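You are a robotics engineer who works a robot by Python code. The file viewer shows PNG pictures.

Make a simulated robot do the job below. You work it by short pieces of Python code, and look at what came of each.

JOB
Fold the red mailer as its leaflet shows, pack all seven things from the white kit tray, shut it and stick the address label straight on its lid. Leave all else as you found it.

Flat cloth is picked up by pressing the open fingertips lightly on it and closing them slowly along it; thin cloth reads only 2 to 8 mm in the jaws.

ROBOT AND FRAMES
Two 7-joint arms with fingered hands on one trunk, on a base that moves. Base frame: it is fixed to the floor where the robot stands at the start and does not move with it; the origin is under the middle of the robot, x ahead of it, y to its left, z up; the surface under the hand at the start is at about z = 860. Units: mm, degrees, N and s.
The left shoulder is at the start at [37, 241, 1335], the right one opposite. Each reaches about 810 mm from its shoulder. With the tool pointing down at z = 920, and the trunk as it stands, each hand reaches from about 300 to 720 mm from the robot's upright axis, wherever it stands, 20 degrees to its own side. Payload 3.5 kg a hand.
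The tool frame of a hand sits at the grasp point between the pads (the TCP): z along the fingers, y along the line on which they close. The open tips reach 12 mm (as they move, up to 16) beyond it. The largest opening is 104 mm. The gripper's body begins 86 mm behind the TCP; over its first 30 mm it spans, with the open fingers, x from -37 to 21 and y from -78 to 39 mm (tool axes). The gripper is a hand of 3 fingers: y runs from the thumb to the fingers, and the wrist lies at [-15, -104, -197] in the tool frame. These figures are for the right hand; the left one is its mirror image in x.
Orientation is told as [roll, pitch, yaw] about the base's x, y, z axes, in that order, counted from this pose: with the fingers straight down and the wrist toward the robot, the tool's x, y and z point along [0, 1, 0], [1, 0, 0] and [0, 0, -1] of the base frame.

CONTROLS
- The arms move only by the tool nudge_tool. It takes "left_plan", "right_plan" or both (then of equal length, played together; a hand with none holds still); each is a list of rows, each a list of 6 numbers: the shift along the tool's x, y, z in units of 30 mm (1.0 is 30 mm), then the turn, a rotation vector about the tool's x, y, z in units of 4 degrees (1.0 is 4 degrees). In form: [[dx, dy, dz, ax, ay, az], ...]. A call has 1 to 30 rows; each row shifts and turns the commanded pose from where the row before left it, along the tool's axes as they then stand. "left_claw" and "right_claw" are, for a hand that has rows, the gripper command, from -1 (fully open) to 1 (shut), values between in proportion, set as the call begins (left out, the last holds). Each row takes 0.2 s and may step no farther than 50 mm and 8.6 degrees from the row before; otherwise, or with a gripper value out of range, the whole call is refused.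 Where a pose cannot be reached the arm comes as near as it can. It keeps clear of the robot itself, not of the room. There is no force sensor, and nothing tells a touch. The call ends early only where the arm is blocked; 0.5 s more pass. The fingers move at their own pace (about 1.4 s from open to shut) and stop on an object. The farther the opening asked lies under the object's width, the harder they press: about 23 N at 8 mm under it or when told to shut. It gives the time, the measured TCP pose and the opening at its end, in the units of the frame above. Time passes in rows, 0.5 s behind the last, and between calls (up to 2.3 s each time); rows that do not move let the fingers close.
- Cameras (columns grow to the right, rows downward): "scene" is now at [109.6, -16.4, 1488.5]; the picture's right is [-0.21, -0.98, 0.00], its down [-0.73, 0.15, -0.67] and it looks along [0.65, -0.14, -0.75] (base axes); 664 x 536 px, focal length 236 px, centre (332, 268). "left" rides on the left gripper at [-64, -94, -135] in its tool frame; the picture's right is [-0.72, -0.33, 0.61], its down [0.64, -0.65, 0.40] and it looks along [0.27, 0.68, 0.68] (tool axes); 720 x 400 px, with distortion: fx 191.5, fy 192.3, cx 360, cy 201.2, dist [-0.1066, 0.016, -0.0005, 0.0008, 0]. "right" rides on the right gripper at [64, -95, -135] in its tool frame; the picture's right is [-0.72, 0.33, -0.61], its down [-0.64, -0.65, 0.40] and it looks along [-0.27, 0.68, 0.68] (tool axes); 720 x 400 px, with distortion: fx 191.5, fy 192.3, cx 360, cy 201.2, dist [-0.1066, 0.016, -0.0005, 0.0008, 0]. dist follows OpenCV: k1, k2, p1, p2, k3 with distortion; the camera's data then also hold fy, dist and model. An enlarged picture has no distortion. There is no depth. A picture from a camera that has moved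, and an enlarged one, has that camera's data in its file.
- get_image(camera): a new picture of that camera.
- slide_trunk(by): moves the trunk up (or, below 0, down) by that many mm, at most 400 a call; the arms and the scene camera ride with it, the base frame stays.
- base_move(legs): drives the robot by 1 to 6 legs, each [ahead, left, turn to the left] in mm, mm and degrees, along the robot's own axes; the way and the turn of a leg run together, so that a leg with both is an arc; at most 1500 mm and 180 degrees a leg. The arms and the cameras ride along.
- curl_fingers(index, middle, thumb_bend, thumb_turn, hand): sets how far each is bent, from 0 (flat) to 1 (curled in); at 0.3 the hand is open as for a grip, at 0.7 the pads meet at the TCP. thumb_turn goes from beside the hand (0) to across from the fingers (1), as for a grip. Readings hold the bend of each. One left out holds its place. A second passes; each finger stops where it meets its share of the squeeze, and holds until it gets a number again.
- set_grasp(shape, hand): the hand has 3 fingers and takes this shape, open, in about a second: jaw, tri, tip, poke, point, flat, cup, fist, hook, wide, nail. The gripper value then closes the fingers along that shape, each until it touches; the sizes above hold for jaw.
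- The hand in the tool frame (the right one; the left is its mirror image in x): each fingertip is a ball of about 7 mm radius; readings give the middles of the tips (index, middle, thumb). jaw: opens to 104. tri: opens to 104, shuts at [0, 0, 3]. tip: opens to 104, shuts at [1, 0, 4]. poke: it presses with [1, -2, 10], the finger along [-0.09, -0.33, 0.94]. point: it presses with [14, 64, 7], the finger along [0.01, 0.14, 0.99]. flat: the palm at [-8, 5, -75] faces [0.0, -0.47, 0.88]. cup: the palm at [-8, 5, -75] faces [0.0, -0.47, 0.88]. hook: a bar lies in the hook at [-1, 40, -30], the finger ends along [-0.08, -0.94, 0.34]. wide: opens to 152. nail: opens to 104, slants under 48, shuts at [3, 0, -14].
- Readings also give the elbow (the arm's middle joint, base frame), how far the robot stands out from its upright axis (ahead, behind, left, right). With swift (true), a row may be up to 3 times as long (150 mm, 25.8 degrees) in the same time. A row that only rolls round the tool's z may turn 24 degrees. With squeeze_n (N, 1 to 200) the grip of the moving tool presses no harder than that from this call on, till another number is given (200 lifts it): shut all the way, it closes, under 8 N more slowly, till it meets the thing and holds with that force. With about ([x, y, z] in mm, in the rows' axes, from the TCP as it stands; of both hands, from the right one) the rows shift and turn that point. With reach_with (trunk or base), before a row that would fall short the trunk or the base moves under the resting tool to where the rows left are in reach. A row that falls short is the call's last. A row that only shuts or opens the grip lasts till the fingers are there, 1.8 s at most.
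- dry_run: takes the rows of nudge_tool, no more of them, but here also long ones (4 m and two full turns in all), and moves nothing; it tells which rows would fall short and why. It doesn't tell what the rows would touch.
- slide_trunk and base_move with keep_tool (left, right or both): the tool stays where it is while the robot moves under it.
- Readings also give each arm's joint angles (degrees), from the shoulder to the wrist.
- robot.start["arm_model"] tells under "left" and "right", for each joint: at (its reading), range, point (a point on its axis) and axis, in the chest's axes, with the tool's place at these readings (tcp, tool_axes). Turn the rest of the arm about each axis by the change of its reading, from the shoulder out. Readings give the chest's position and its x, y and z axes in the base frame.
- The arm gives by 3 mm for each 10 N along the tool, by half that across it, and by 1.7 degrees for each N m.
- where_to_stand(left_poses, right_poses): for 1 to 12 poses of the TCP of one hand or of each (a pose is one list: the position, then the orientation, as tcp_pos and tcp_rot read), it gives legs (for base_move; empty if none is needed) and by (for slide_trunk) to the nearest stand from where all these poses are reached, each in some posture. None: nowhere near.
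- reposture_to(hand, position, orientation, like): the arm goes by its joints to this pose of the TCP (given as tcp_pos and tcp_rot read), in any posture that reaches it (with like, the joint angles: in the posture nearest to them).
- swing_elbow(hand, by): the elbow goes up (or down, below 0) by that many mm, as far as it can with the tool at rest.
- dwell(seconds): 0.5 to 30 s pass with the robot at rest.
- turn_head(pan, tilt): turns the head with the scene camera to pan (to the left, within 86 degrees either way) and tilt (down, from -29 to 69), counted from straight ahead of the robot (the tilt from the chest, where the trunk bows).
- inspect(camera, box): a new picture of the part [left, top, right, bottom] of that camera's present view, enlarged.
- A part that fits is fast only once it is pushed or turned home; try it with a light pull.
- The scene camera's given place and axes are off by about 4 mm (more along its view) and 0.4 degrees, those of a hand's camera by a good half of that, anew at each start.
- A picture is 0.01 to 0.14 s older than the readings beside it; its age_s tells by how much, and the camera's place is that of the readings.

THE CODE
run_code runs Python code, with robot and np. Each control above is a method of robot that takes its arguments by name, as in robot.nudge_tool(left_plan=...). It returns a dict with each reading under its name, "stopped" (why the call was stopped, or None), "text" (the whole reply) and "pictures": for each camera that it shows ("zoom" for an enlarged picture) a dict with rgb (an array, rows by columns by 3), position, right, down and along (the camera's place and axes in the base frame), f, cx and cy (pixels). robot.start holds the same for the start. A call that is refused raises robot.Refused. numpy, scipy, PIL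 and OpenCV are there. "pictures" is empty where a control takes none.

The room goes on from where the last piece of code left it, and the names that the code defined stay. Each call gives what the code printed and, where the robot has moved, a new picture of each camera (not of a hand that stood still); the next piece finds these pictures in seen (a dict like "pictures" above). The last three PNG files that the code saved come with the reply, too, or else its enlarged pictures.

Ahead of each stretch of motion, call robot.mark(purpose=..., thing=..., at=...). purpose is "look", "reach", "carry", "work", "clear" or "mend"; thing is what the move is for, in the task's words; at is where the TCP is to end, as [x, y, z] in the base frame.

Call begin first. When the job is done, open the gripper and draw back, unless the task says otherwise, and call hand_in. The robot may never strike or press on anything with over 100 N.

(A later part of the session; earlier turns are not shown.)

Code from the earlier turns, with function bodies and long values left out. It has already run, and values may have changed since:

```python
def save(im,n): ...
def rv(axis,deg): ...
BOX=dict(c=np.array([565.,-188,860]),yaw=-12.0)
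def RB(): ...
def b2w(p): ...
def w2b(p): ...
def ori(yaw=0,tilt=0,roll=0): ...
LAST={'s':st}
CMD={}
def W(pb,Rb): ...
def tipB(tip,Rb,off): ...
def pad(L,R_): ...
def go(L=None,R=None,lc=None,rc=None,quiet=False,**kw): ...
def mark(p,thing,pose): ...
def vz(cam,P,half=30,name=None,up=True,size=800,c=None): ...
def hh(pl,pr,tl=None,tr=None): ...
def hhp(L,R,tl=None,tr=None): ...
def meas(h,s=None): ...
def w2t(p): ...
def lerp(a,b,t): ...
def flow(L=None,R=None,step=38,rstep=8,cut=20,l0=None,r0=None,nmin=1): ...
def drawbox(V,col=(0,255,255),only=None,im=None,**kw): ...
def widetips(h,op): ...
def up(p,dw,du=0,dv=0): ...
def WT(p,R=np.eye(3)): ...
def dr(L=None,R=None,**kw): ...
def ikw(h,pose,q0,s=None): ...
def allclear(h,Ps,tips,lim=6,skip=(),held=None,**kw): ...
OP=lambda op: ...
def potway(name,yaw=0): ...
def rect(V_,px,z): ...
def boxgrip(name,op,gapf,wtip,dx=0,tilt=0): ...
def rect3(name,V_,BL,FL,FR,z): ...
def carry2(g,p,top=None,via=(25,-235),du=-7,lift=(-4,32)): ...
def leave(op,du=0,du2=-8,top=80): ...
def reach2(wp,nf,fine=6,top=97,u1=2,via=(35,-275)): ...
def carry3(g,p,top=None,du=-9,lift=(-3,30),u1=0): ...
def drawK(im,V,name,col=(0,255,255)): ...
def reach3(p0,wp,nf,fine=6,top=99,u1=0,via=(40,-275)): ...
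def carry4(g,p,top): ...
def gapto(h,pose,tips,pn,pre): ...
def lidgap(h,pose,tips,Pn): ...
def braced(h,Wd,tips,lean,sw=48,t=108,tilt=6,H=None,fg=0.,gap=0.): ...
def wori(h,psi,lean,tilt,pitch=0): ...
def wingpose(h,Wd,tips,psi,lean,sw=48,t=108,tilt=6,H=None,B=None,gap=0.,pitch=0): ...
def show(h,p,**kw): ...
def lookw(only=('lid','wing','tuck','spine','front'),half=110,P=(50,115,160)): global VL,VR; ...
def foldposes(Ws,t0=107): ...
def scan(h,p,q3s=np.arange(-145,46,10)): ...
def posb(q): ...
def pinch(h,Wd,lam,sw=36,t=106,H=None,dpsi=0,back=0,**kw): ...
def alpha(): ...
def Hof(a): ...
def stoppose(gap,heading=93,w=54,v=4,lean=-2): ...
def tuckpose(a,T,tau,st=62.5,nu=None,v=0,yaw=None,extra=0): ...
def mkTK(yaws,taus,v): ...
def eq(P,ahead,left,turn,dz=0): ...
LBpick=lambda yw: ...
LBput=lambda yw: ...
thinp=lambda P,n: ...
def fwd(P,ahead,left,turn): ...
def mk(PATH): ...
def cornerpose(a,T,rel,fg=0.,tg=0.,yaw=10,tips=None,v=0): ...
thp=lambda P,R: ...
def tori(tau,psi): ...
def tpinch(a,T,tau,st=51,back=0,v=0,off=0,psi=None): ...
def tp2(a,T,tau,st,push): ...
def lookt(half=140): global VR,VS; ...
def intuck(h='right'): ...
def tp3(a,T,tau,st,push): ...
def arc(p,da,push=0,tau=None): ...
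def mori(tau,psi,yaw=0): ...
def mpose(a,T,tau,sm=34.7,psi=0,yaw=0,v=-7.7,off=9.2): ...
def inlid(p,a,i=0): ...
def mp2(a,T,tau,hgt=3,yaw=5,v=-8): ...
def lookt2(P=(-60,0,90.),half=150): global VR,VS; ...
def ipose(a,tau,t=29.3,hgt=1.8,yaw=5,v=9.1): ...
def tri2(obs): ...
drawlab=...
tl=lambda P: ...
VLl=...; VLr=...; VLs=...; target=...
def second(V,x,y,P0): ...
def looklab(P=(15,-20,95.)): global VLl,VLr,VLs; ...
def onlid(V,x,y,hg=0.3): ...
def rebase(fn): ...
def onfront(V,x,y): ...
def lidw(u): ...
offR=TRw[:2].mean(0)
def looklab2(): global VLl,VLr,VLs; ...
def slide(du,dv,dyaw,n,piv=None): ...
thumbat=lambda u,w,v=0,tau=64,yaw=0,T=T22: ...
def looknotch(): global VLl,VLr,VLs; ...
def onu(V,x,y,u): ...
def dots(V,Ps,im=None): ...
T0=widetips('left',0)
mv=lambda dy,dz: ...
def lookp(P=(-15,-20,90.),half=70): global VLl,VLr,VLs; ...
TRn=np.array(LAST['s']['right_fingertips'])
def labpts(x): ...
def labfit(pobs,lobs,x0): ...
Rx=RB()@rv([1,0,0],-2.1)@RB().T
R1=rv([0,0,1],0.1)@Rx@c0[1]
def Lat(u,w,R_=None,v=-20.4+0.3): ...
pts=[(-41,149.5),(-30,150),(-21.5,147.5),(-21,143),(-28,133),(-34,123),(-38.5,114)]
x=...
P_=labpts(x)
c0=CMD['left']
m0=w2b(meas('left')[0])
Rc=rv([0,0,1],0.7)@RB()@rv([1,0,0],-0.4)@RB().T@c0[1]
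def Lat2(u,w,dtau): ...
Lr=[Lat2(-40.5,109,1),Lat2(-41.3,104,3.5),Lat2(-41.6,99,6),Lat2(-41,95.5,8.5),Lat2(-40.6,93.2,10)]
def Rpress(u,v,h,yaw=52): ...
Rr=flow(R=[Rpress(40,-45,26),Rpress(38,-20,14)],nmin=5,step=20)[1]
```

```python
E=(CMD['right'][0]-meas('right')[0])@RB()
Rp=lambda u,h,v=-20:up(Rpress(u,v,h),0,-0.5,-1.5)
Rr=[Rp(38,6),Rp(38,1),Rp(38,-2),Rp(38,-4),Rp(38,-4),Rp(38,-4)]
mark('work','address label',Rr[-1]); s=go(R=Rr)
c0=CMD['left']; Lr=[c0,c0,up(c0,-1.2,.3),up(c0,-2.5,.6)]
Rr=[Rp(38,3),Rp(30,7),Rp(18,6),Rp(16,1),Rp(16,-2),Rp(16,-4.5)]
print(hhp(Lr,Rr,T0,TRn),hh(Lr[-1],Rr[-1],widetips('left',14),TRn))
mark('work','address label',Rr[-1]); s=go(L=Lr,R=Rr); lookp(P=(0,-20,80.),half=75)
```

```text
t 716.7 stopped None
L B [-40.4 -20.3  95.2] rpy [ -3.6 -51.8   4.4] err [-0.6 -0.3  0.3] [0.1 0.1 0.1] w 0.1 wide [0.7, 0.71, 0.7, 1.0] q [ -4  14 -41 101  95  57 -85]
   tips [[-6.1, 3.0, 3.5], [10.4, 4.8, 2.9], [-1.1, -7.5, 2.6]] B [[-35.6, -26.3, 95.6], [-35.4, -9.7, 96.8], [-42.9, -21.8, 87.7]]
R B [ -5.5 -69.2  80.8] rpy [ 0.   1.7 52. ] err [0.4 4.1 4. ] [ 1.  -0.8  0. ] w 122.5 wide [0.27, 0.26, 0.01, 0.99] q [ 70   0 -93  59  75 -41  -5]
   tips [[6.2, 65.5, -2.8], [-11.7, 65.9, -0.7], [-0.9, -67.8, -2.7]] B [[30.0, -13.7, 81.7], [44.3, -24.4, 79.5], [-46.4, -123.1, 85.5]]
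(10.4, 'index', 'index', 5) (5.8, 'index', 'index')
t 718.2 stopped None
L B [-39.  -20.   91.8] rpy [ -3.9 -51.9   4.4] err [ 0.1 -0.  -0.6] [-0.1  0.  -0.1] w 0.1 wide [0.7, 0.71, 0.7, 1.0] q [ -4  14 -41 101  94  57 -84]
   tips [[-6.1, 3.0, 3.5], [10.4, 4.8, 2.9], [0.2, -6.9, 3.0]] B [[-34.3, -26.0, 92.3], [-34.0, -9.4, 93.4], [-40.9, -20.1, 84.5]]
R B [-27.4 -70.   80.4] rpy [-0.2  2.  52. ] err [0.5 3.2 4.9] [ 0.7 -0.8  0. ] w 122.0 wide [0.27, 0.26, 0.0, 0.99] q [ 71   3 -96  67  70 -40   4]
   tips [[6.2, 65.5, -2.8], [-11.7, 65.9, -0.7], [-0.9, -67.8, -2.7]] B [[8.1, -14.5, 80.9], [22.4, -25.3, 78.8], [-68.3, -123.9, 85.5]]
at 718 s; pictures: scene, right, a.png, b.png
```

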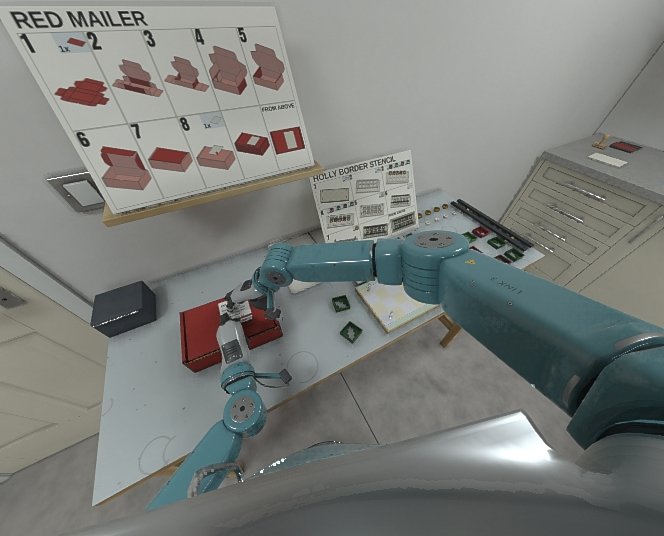

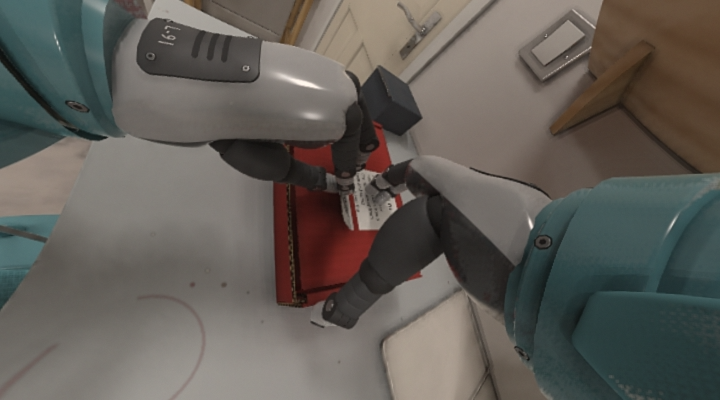

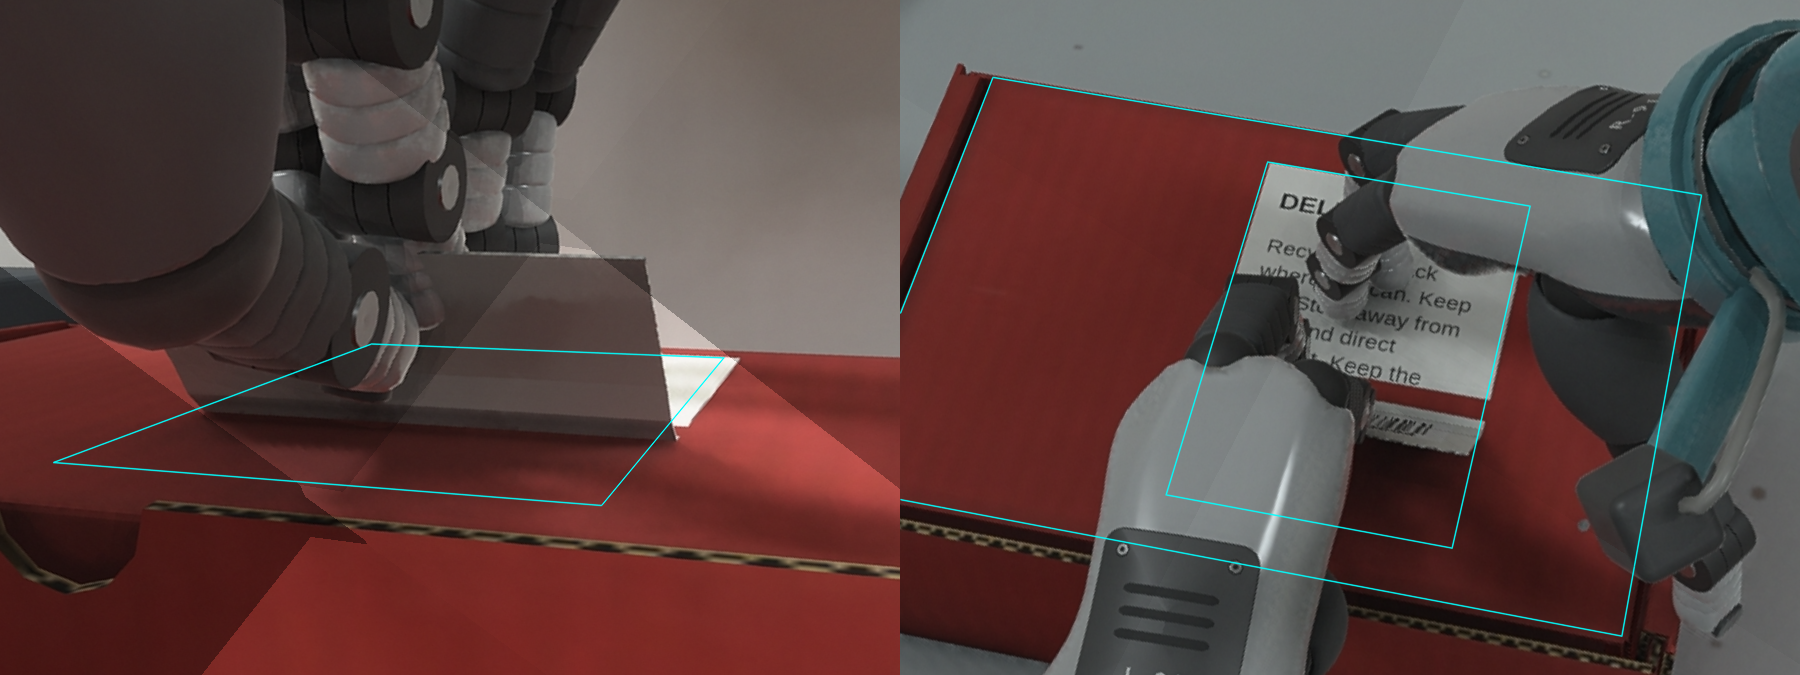

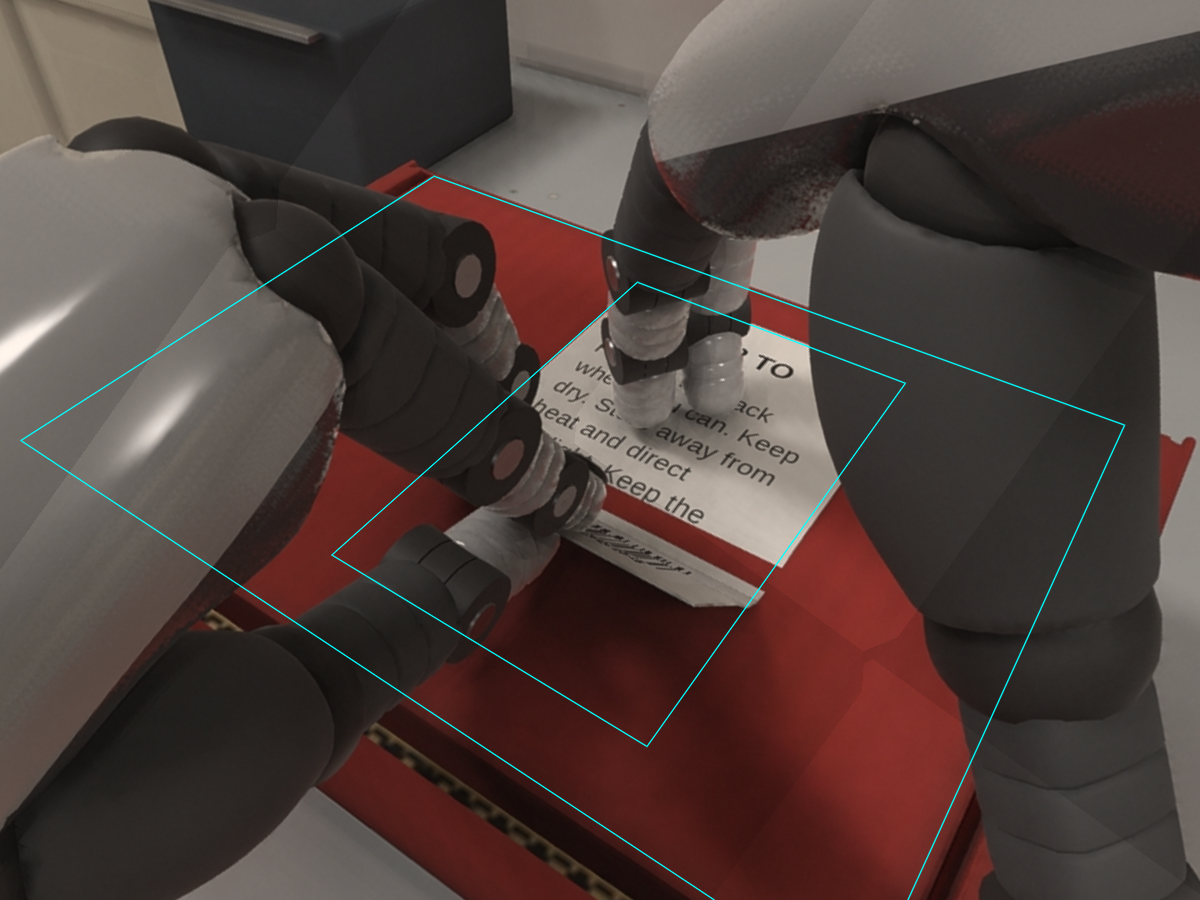

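```python
c0=CMD['left']; Lr=[up(c0,1.5,-0.5),up(c0,3,-1.5),up(c0,3,-1.5)]
print(allclear('left',Lr[-1:],widetips('left',15),lim=12),hh(Lr[-1],meas('right'),widetips('left',15),TRn))
mark('clear','address label',Lr[-1]); s=go(L=Lr,lc=OP(15),squeeze_n=200); lookp(P=(-35,-20,88.),half=45)
```

```text
{'front:thumb': (8.8, 0), 'lid:thumbtip': (5.3, 0), 'tuck:thumbtip': (11.0, 0)} (7.0, 'index', 'index')
t 719.3 stopped None
L B [-41.1 -20.4  93.5] rpy [ -3.9 -51.9   4.5] err [-0.4 -0.4 -1.9] [-0.1  0.   0. ] w 16.5 wide [0.64, 0.66, 0.62, 1.0] q [ -4  14 -41 101  95  57 -84]
   tips [[-6.1, 13.5, 4.6], [11.0, 14.0, 3.0], [0.1, -19.0, 1.5]] B [[-29.0, -25.9, 101.5], [-30.4, -8.8, 102.2], [-51.6, -21.2, 77.6]]
R B [-27.4 -69.8  80.2] rpy [-0.1  1.7 52.2] err [0.5 3.4 4.7] [ 1.  -0.9  0.2] w 122.0 wide [0.27, 0.26, 0.0, 0.99] q [ 71   3 -96  68  70 -40   4]
   tips [[6.2, 65.5, -2.8], [-11.7, 65.9, -0.7], [-0.9, -67.8, -2.7]] B [[7.8, -14.2, 81.0], [22.2, -24.9, 79.0], [-68.2, -123.9, 84.9]]
at 719 s; pictures: scene, left, a.png, b.png
```

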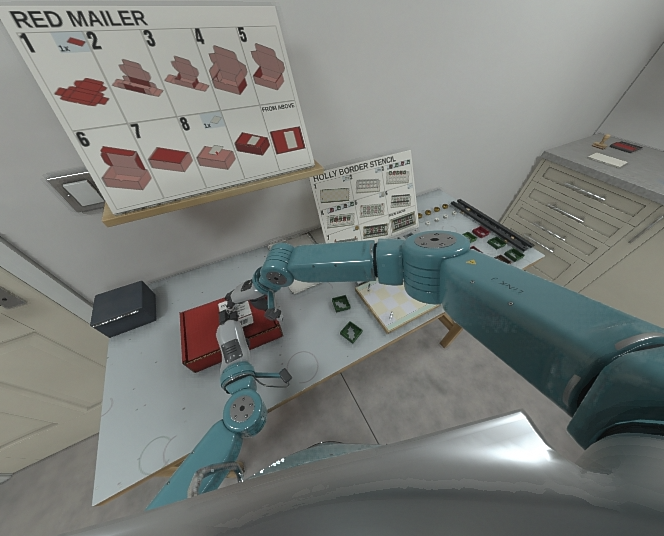

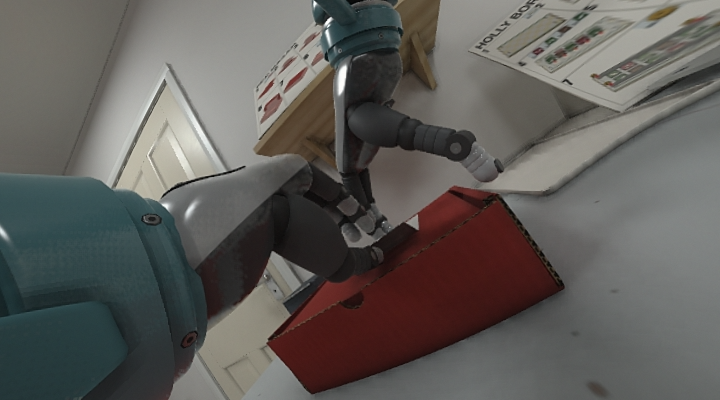

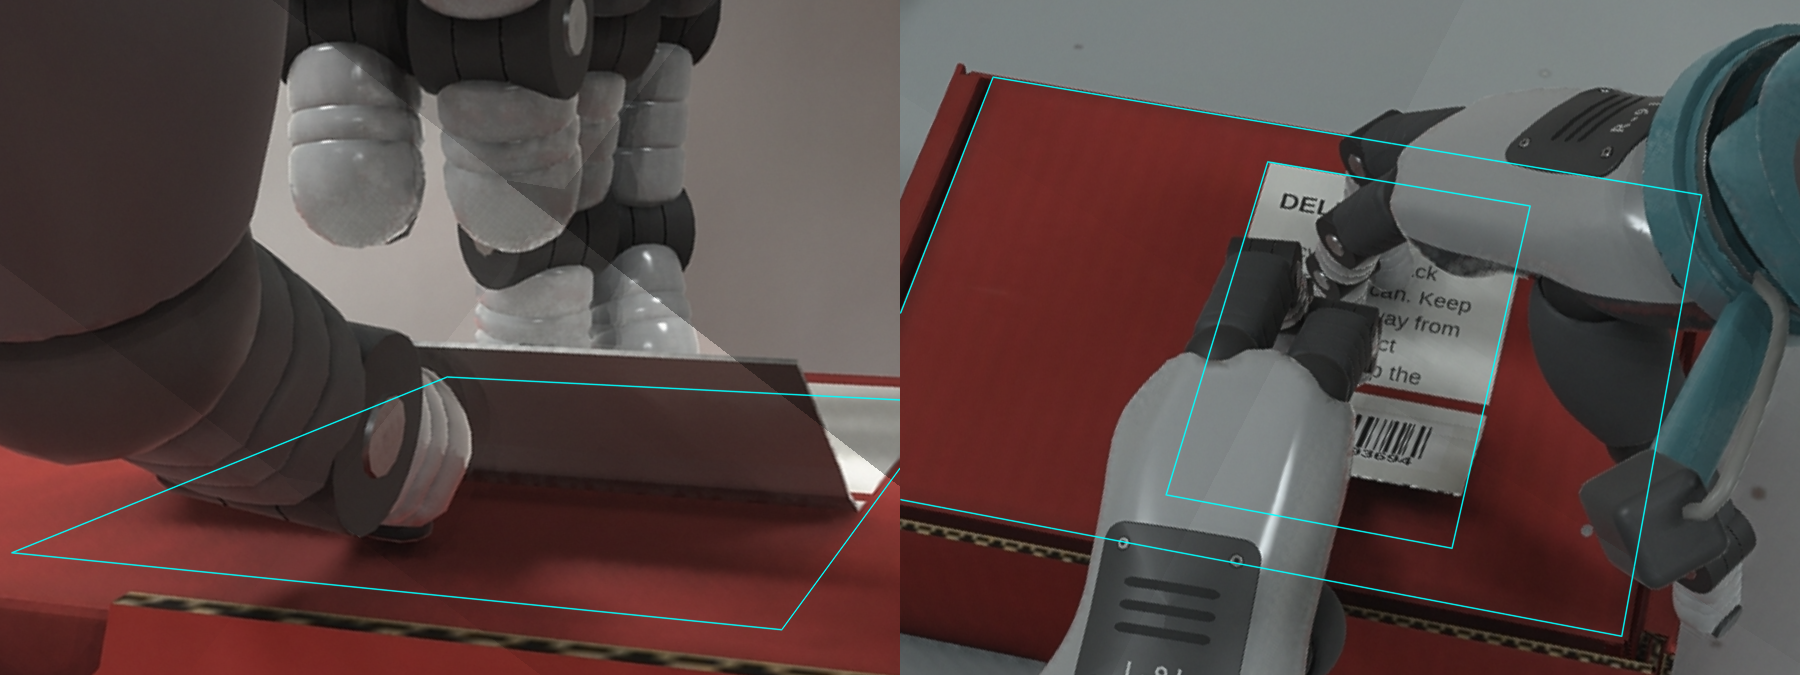

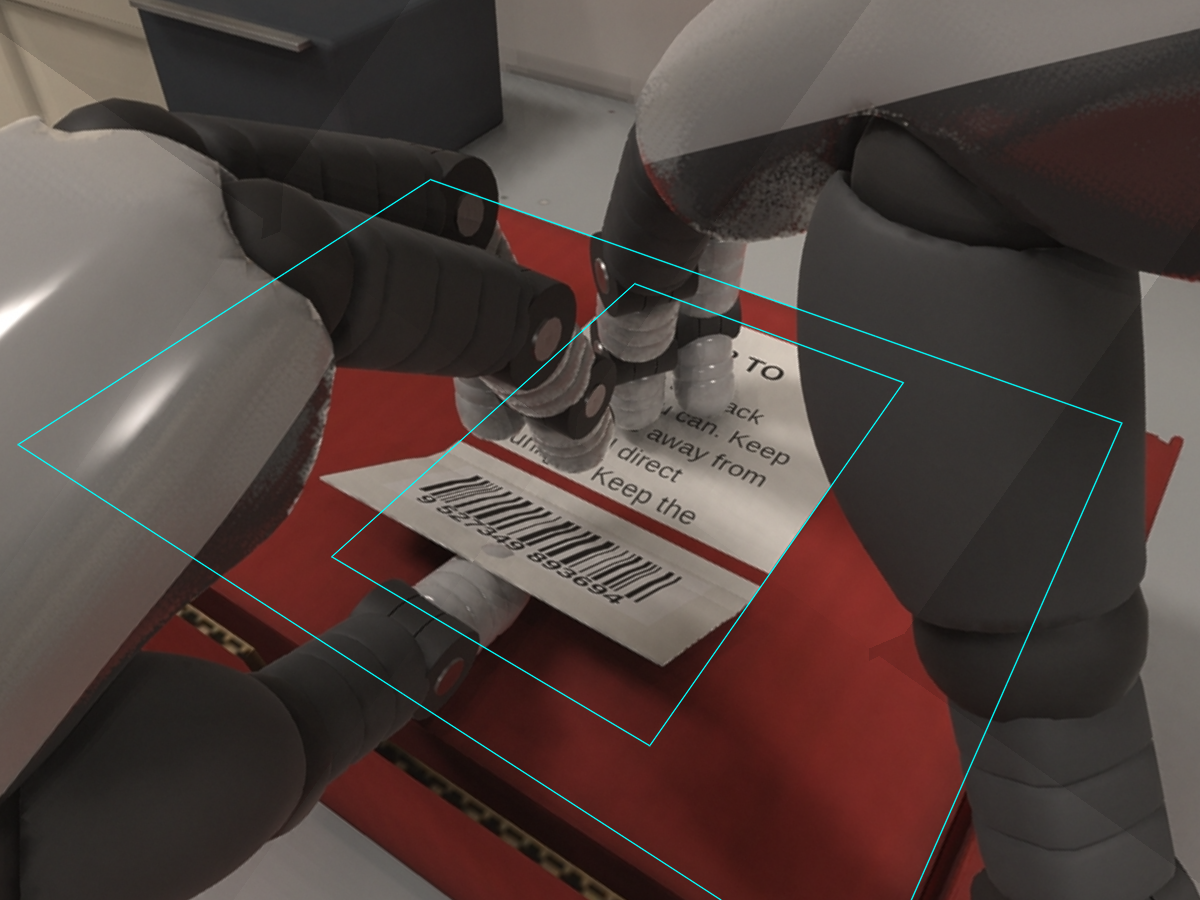

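```python
c0=CMD['left']; Lr=[up(c0,dw,du) for du,dw in ((-2.5,1),(-5,2),(-8,2.5),(-11,3),(-15,3.5),(-20,4))]
mark('clear','address label',Lr[-1]); s=go(L=Lr); lookp(P=(-35,-20,80.),half=60)
```

```text
t 721.1 stopped None
L B [-61.9 -21.3  99.3] rpy [ -3.8 -51.9   4.3] err [-1.2 -1.3 -0.1] [-0.1  0.  -0.1] w 12.9 wide [0.63, 0.64, 0.65, 1.0] q [ -8  14 -42 105  93  59 -85]
   tips [[-5.8, 14.4, 5.7], [11.1, 15.5, 3.5], [-0.1, -16.1, 3.9]] B [[-48.4, -26.5, 107.4], [-49.9, -9.5, 108.9], [-68.7, -22.2, 84.2]]
R B [-27.3 -69.5  79. ] rpy [-0.1  1.9 52. ] err [0.6 3.7 3.5] [ 0.8 -0.8  0. ] w 122.8 wide [0.27, 0.24, 0.01, 1.0] q [ 71   3 -96  67  70 -40   3]
   tips [[6.2, 65.5, -2.8], [-10.8, 70.8, -1.8], [-0.9, -67.8, -2.7]] B [[8.2, -14.0, 79.6], [24.8, -20.3, 78.5], [-68.2, -123.4, 83.9]]
at 721 s; pictures: scene, left, a.png, b.png
```

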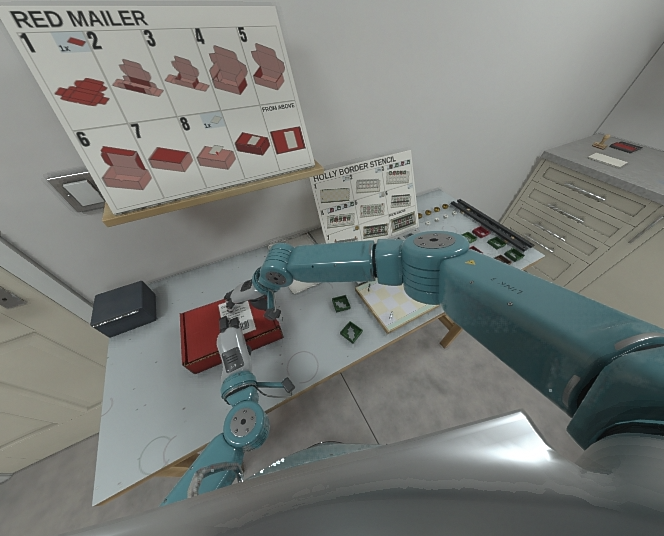

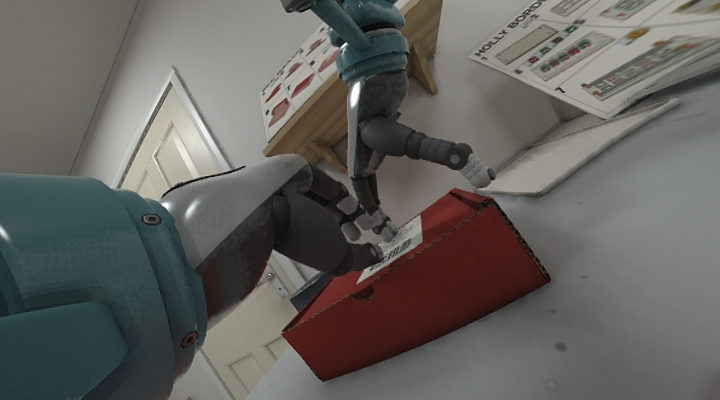

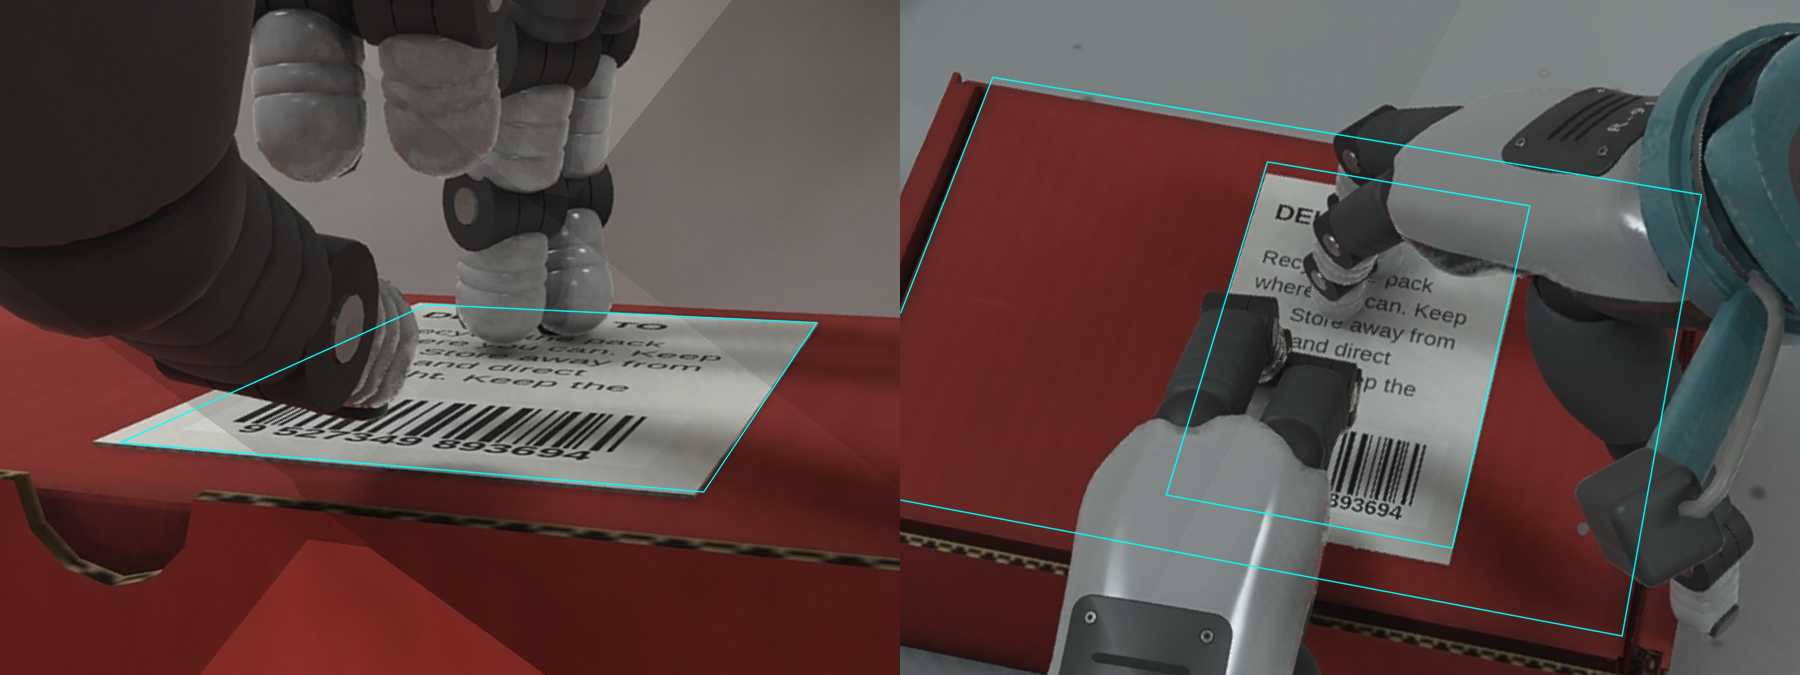

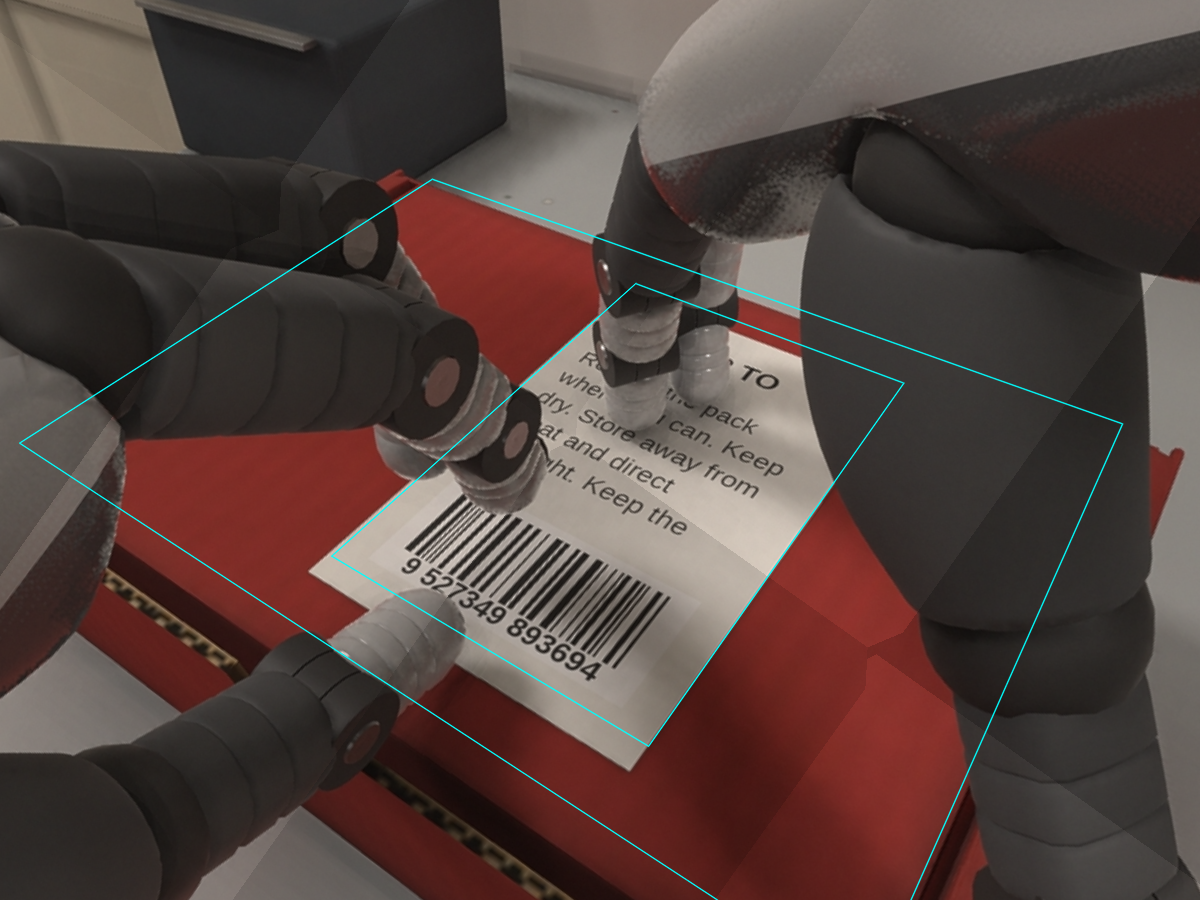

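```python
BOX['c']=b2w([-3.8,0.5,0])
c0=CMD['left']
Lend=WT((135,185,200),ori(-15,38))
Lw=[up(c0,14,-22),W(np.array([-108,25,165.]),ori(-3,47)),Lend]
Lr=flow(L=Lw,cut=15,step=32)[0]; n=len(Lr)
Rp=lambda u,h,v=-20:up(Rpress(u,v,h),0,-0.5,-2)
r0=CMD['right']
Ra=[r0,r0,up(r0,7),Rp(6,9),Rp(0,6),Rp(0,1),Rp(0,-2),Rp(0,-4),Rp(0,-4),Rp(0,-4),Rp(0,-4),Rp(0,3),Rp(-14,10),Rp(-36,8),Rp(-38,1),Rp(-38,-2),Rp(-38,-4),Rp(-38,-4),Rp(-38,-4)]
Lp,Rq=pad(Lr,Ra); T104=widetips('left',152)
print(n,dr(L=Lp,R=Rq),hhp(Lp[:3],Rq[:3],widetips('left',15),TRn),hhp(Lp[3:],Rq[3:],T104,TRn),allclear('left',Lp[:3],widetips('left',15),lim=9),allclear('left',Lp[3:],T104,lim=15),allclear('right',Rq,TRn,lim=6,skip=('lid',)))
q=LAST['s']['left_joint angles']
for p in Lr: r_=ikw('left',p,q); q=r_[0]; print(np.round(q),np.round(r_[1],2),w2t(p[0]).round(0))
```

```text
9 left hand would fall short: row 7 (row 7: joint 4 at its end (1 is at the shoulder); short by 11.0 mm and 1.0 degrees; another posture of the arm reaches the last pose; with reach_with the robot looks for a place from which the rows are in reach) (40.7, 'index', 'index', 0) (94.1, 'indextip', 'palm', 0) {} {} {'outerR:thumbtip': (4.0, 1), 'spineR:thumbtip': (3.9, 1)}
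[-12.  15. -43. 112.  93.  60. -90.] 0.0 [152. -38. 118.]
[-15.  20. -42. 121.  99.  59. -97.] 0.0 [140. -19. 140.]
[ -18.   25.  -40.  130.  106.   59. -103.] 0.0 [129.   2. 161.]
[ -21.   33.  -36.  136.  112.   59. -104.] 0.0 [128.  31. 170.]
[ -25.   41.  -31.  140.  118.   58. -101.] 0.0 [130.  62. 176.]
[-31.  50. -24. 143. 122.  56. -95.] 0.0 [131.  93. 182.]
[-41.  59. -14. 144. 123.  54. -86.] 2.13 [132. 123. 188.]
[-57.  63.   5. 144. 124.  48. -78.] 2.51 [134. 154. 194.]
[-66.  52.  22. 144. 134.  31. -85.] 0.01 [135. 185. 200.]
at 721 s; pictures: scene
```

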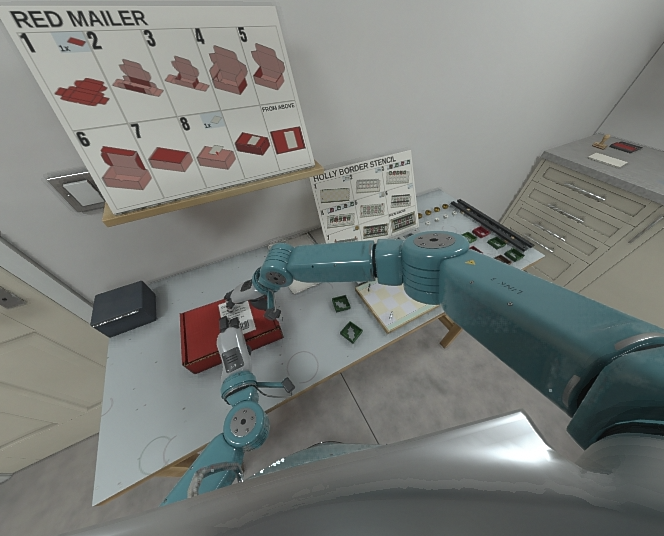

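```python
Lend=WT((205,205,190),ori(-15,42))
Lw=[up(c0,18,-14),W(np.array([-72,40,165.]),ori(-4,49)),Lend]
Lr=flow(L=Lw,cut=15,step=32)[0]; n=len(Lr)
def Rpress(u,v,h,yaw=52): return tipB([u,v,lidw(u)+0.5+7.5+h],ori(yaw,-4.5),offR)
Ra=[r0,r0,up(r0,7),Rp(6,9),Rp(0,6),Rp(0,1),Rp(0,-2),Rp(0,-4),Rp(0,-4),Rp(0,-4),Rp(0,-4),Rp(0,3),Rp(-14,10),Rp(-36,8),Rp(-38,1),Rp(-38,-2),Rp(-38,-4),Rp(-38,-4),Rp(-38,-4)]
Lp,Rq=pad(Lr,Ra); T104=widetips('left',110)
t=dr(L=Lp,R=Rq); cl=allclear('left',Lp[3:],T104,lim=15); h2=hhp(Lp[3:],Rq[3:],T104,TRn)
print(n,t,hhp(Lp[:3],Rq[:3],widetips('left',15),TRn),h2,allclear('left',Lp[:3],widetips('left',15),lim=9),cl,allclear('right',Rq,TRn,lim=6,skip=('lid',)))
if 'every row' in t and not cl and h2[0]>20:
    mark('clear','address label',Lend); s=go(L=Lp[:3],R=Rq[:3],quiet=True)
    mark('work','address label',Rq[-1]); s=go(L=Lp[3:],R=Rq[3:],lc=OP(110))
    VS=vz('scene',b2w(np.array([0,0,60.])),160,size=1400); save(drawlab(VS,target(),im=drawbox(VS,only=('lid',))),'a.png')
    VLr=vz('right',b2w(np.array([-15,-20,70.])),120,size=1200); save(VLr['rgb'],'b.png')
```

```text
10 every row is in reach (32.8, 'index', 'index', 0) (83.7, 'indextip', 'palm', 0) {} {} {'outerR:thumbtip': (4.0, 1), 'spineR:thumbtip': (3.9, 1)}
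t 726.6 stopped None
L B [-38.7 229.3 189.4] rpy [ -0.3 -42.1 -12.4] err [-0.3  0.2 -0.6] [-0.2 -0.   0. ] w 108.7 wide [0.3, 0.28, 0.36, 0.97] q [-55  64  17 130 125  32 -67]
   tips [[-6.1, 61.8, 1.1], [11.3, 61.9, 3.1], [0.0, -63.3, 0.0]] B [[5.5, 213.3, 230.0], [10.7, 230.0, 228.6], [-84.5, 239.3, 147.0]]
R B [-82.2 -71.6  80.1] rpy [-0.2  3.  51.9] err [-0.3  2.1  4.3] [ 1.1 -1.1 -0.1] w 121.1 wide [0.27, 0.26, 0.0, 0.99] q [ 71   9 -99  85  57 -44  21]
   tips [[6.2, 65.5, -2.8], [-11.2, 66.4, 0.1], [-0.9, -67.8, -2.7]] B [[-46.6, -16.2, 79.4], [-32.5, -26.3, 76.6], [-123.2, -125.3, 86.3]]
at 727 s; pictures: scene, right, left, a.png, b.png
```

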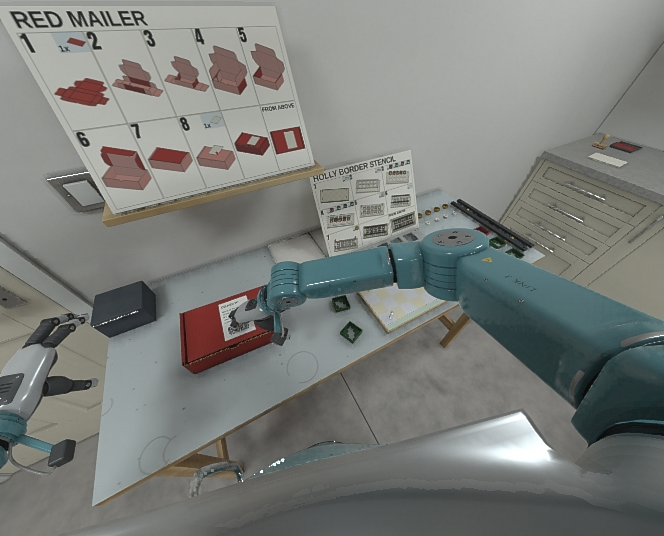

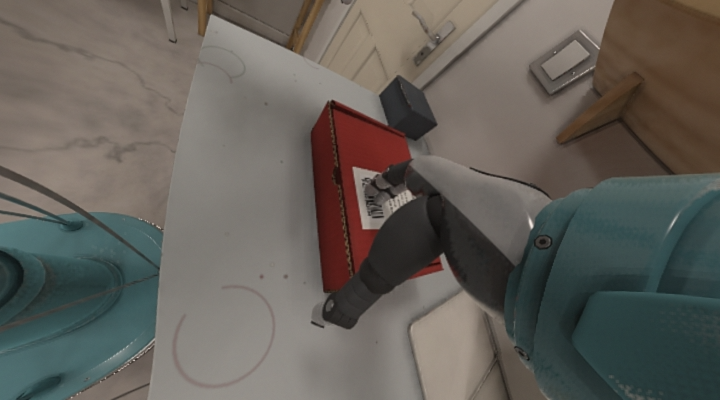

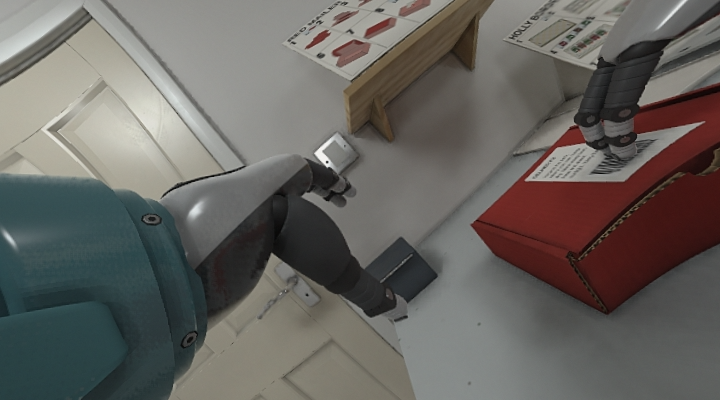

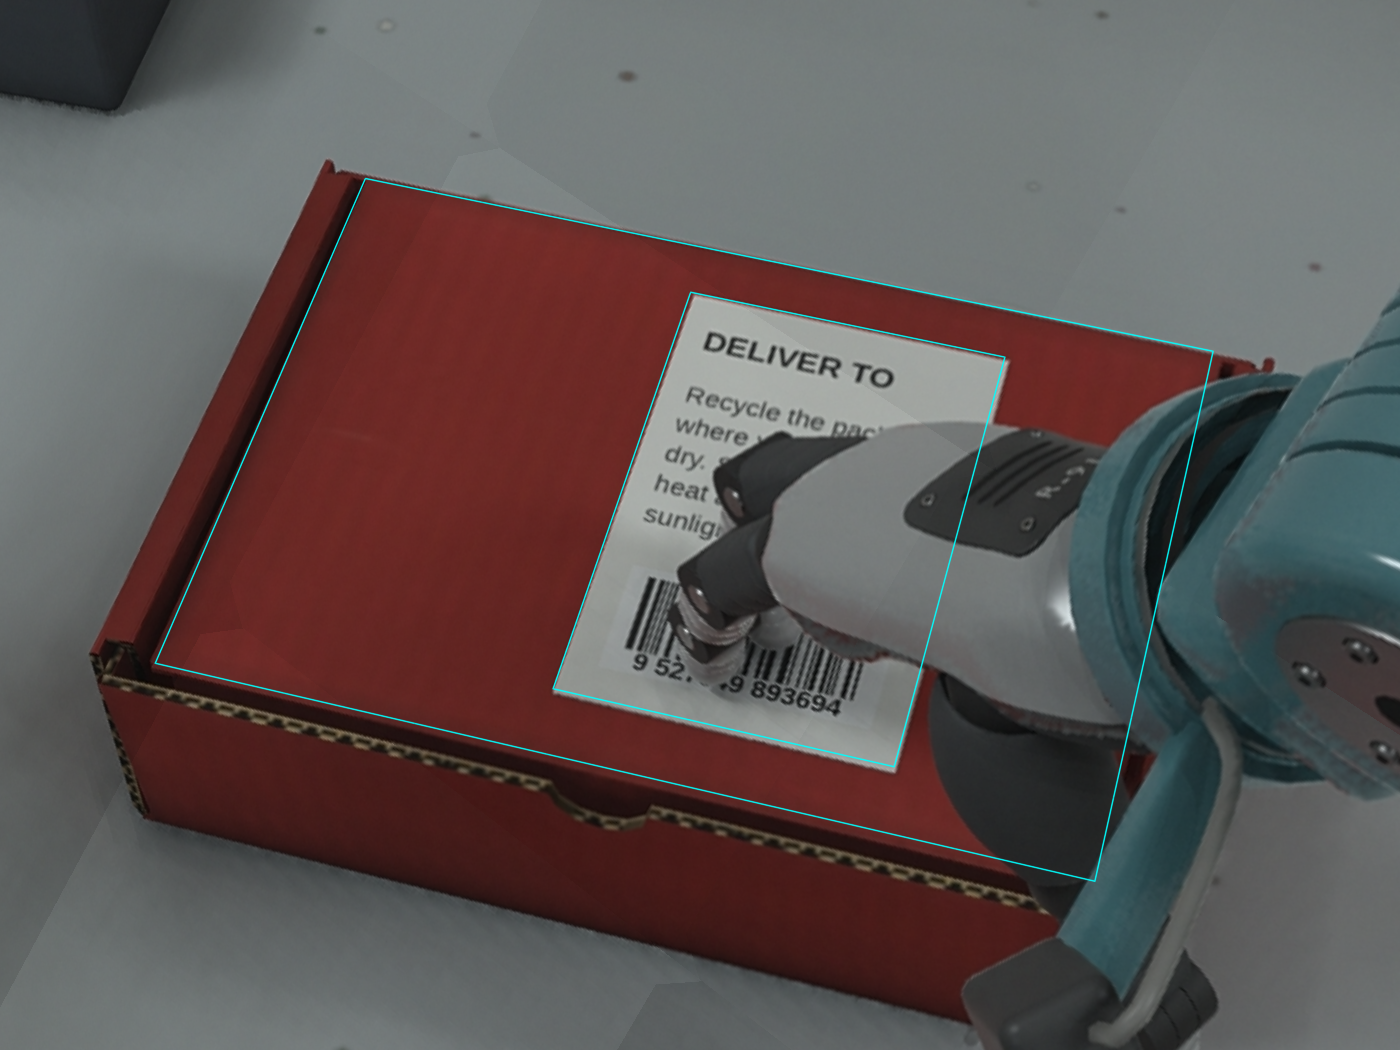

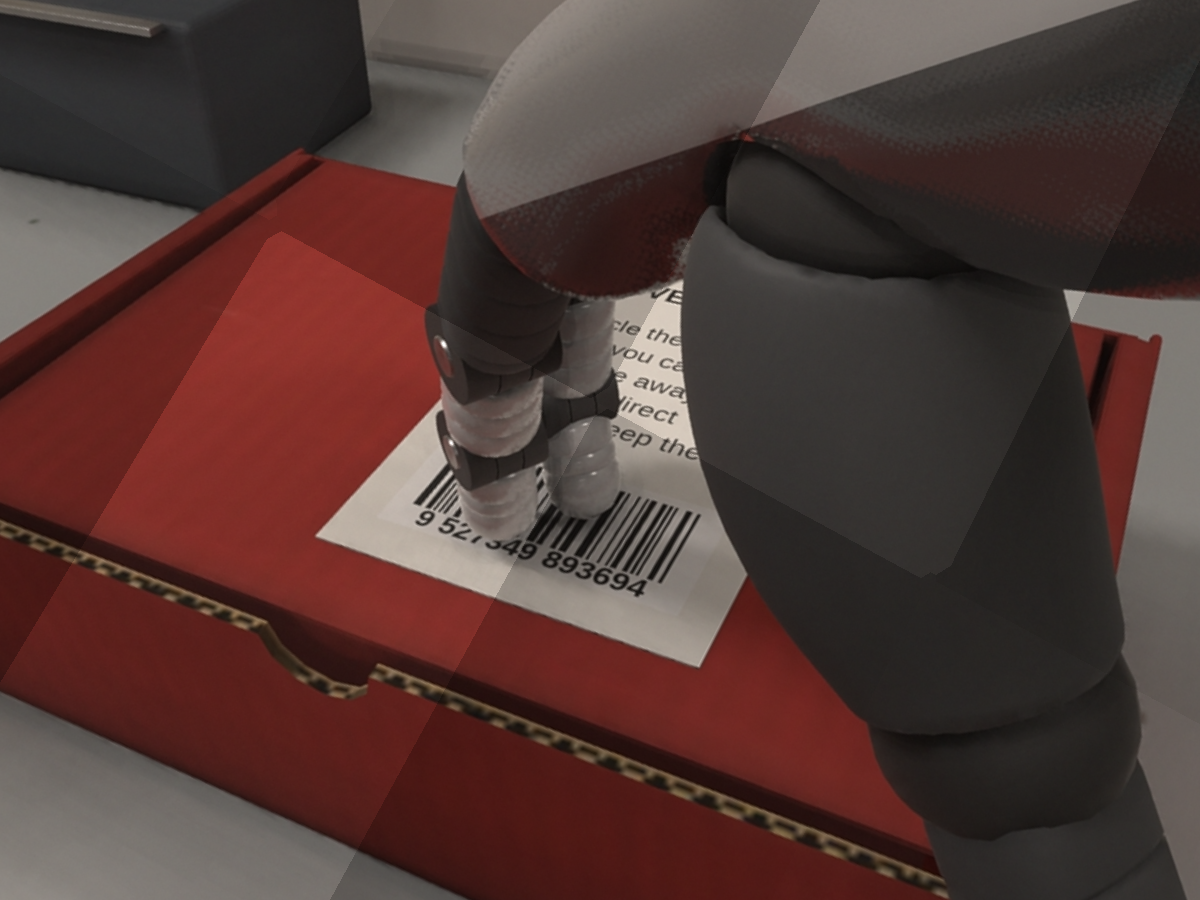

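```python
r0=CMD['right']; Rend=WT((125,-235,205),ori(35,8))
Rr=[up(r0,6),up(r0,18,-1,-3)]+flow(R=[up(r0,70,-8,-40),Rend],r0=up(r0,18,-1,-3),cut=25,step=36)[1]
t=dr(R=Rr); cl=allclear('right',Rr[1:],TRn,lim=12); print(t,cl)
if 'every row' in t and not cl:
    mark('clear','red mailer',Rend); s=go(R=Rr)
    VS=vz('scene',b2w(np.array([0,0,60.])),160,size=1400); save(drawlab(VS,target(),im=drawbox(VS,only=('lid',))),'a.png')
    VLr=vz('right',b2w(np.array([-10,-10,45.])),160,size=900); VLl=vz('left',b2w(np.array([-10,10,45.])),160,size=900); save(np.hstack([VLl['rgb'],VLr['rgb']]),'b.png')
```

```text
every row is in reach {}
t 728.7 stopped None
L B [-36.9 229.2 189.9] rpy [ -0.4 -42.  -12.5] err [ 1.4  0.2 -0.1] [-0.3  0.1 -0.1] w 108.7 wide [0.3, 0.28, 0.36, 0.97] q [-55  64  18 130 125  32 -67]
   tips [[-6.1, 61.8, 1.1], [11.3, 61.9, 3.1], [0.0, -63.3, 0.0]] B [[7.3, 213.2, 230.5], [12.5, 229.8, 229.0], [-82.9, 239.4, 147.5]]
R B [ -99.1 -212.   204.5] rpy [ 0.2 -8.5 37.6] err [ 1.   1.9 -0.5] [ 0.5 -0.3  0.3] w 122.2 wide [0.27, 0.26, 0.0, 0.99] q [ 77  43 -90 120  49 -47  37]
   tips [[6.2, 65.5, -2.8], [-11.2, 66.3, -0.9], [-0.9, -67.8, -2.7]] B [[-51.9, -167.8, 217.0], [-40.4, -180.9, 215.2], [-152.0, -253.9, 197.1]]
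at 729 s; pictures: scene, right, a.png, b.png
```

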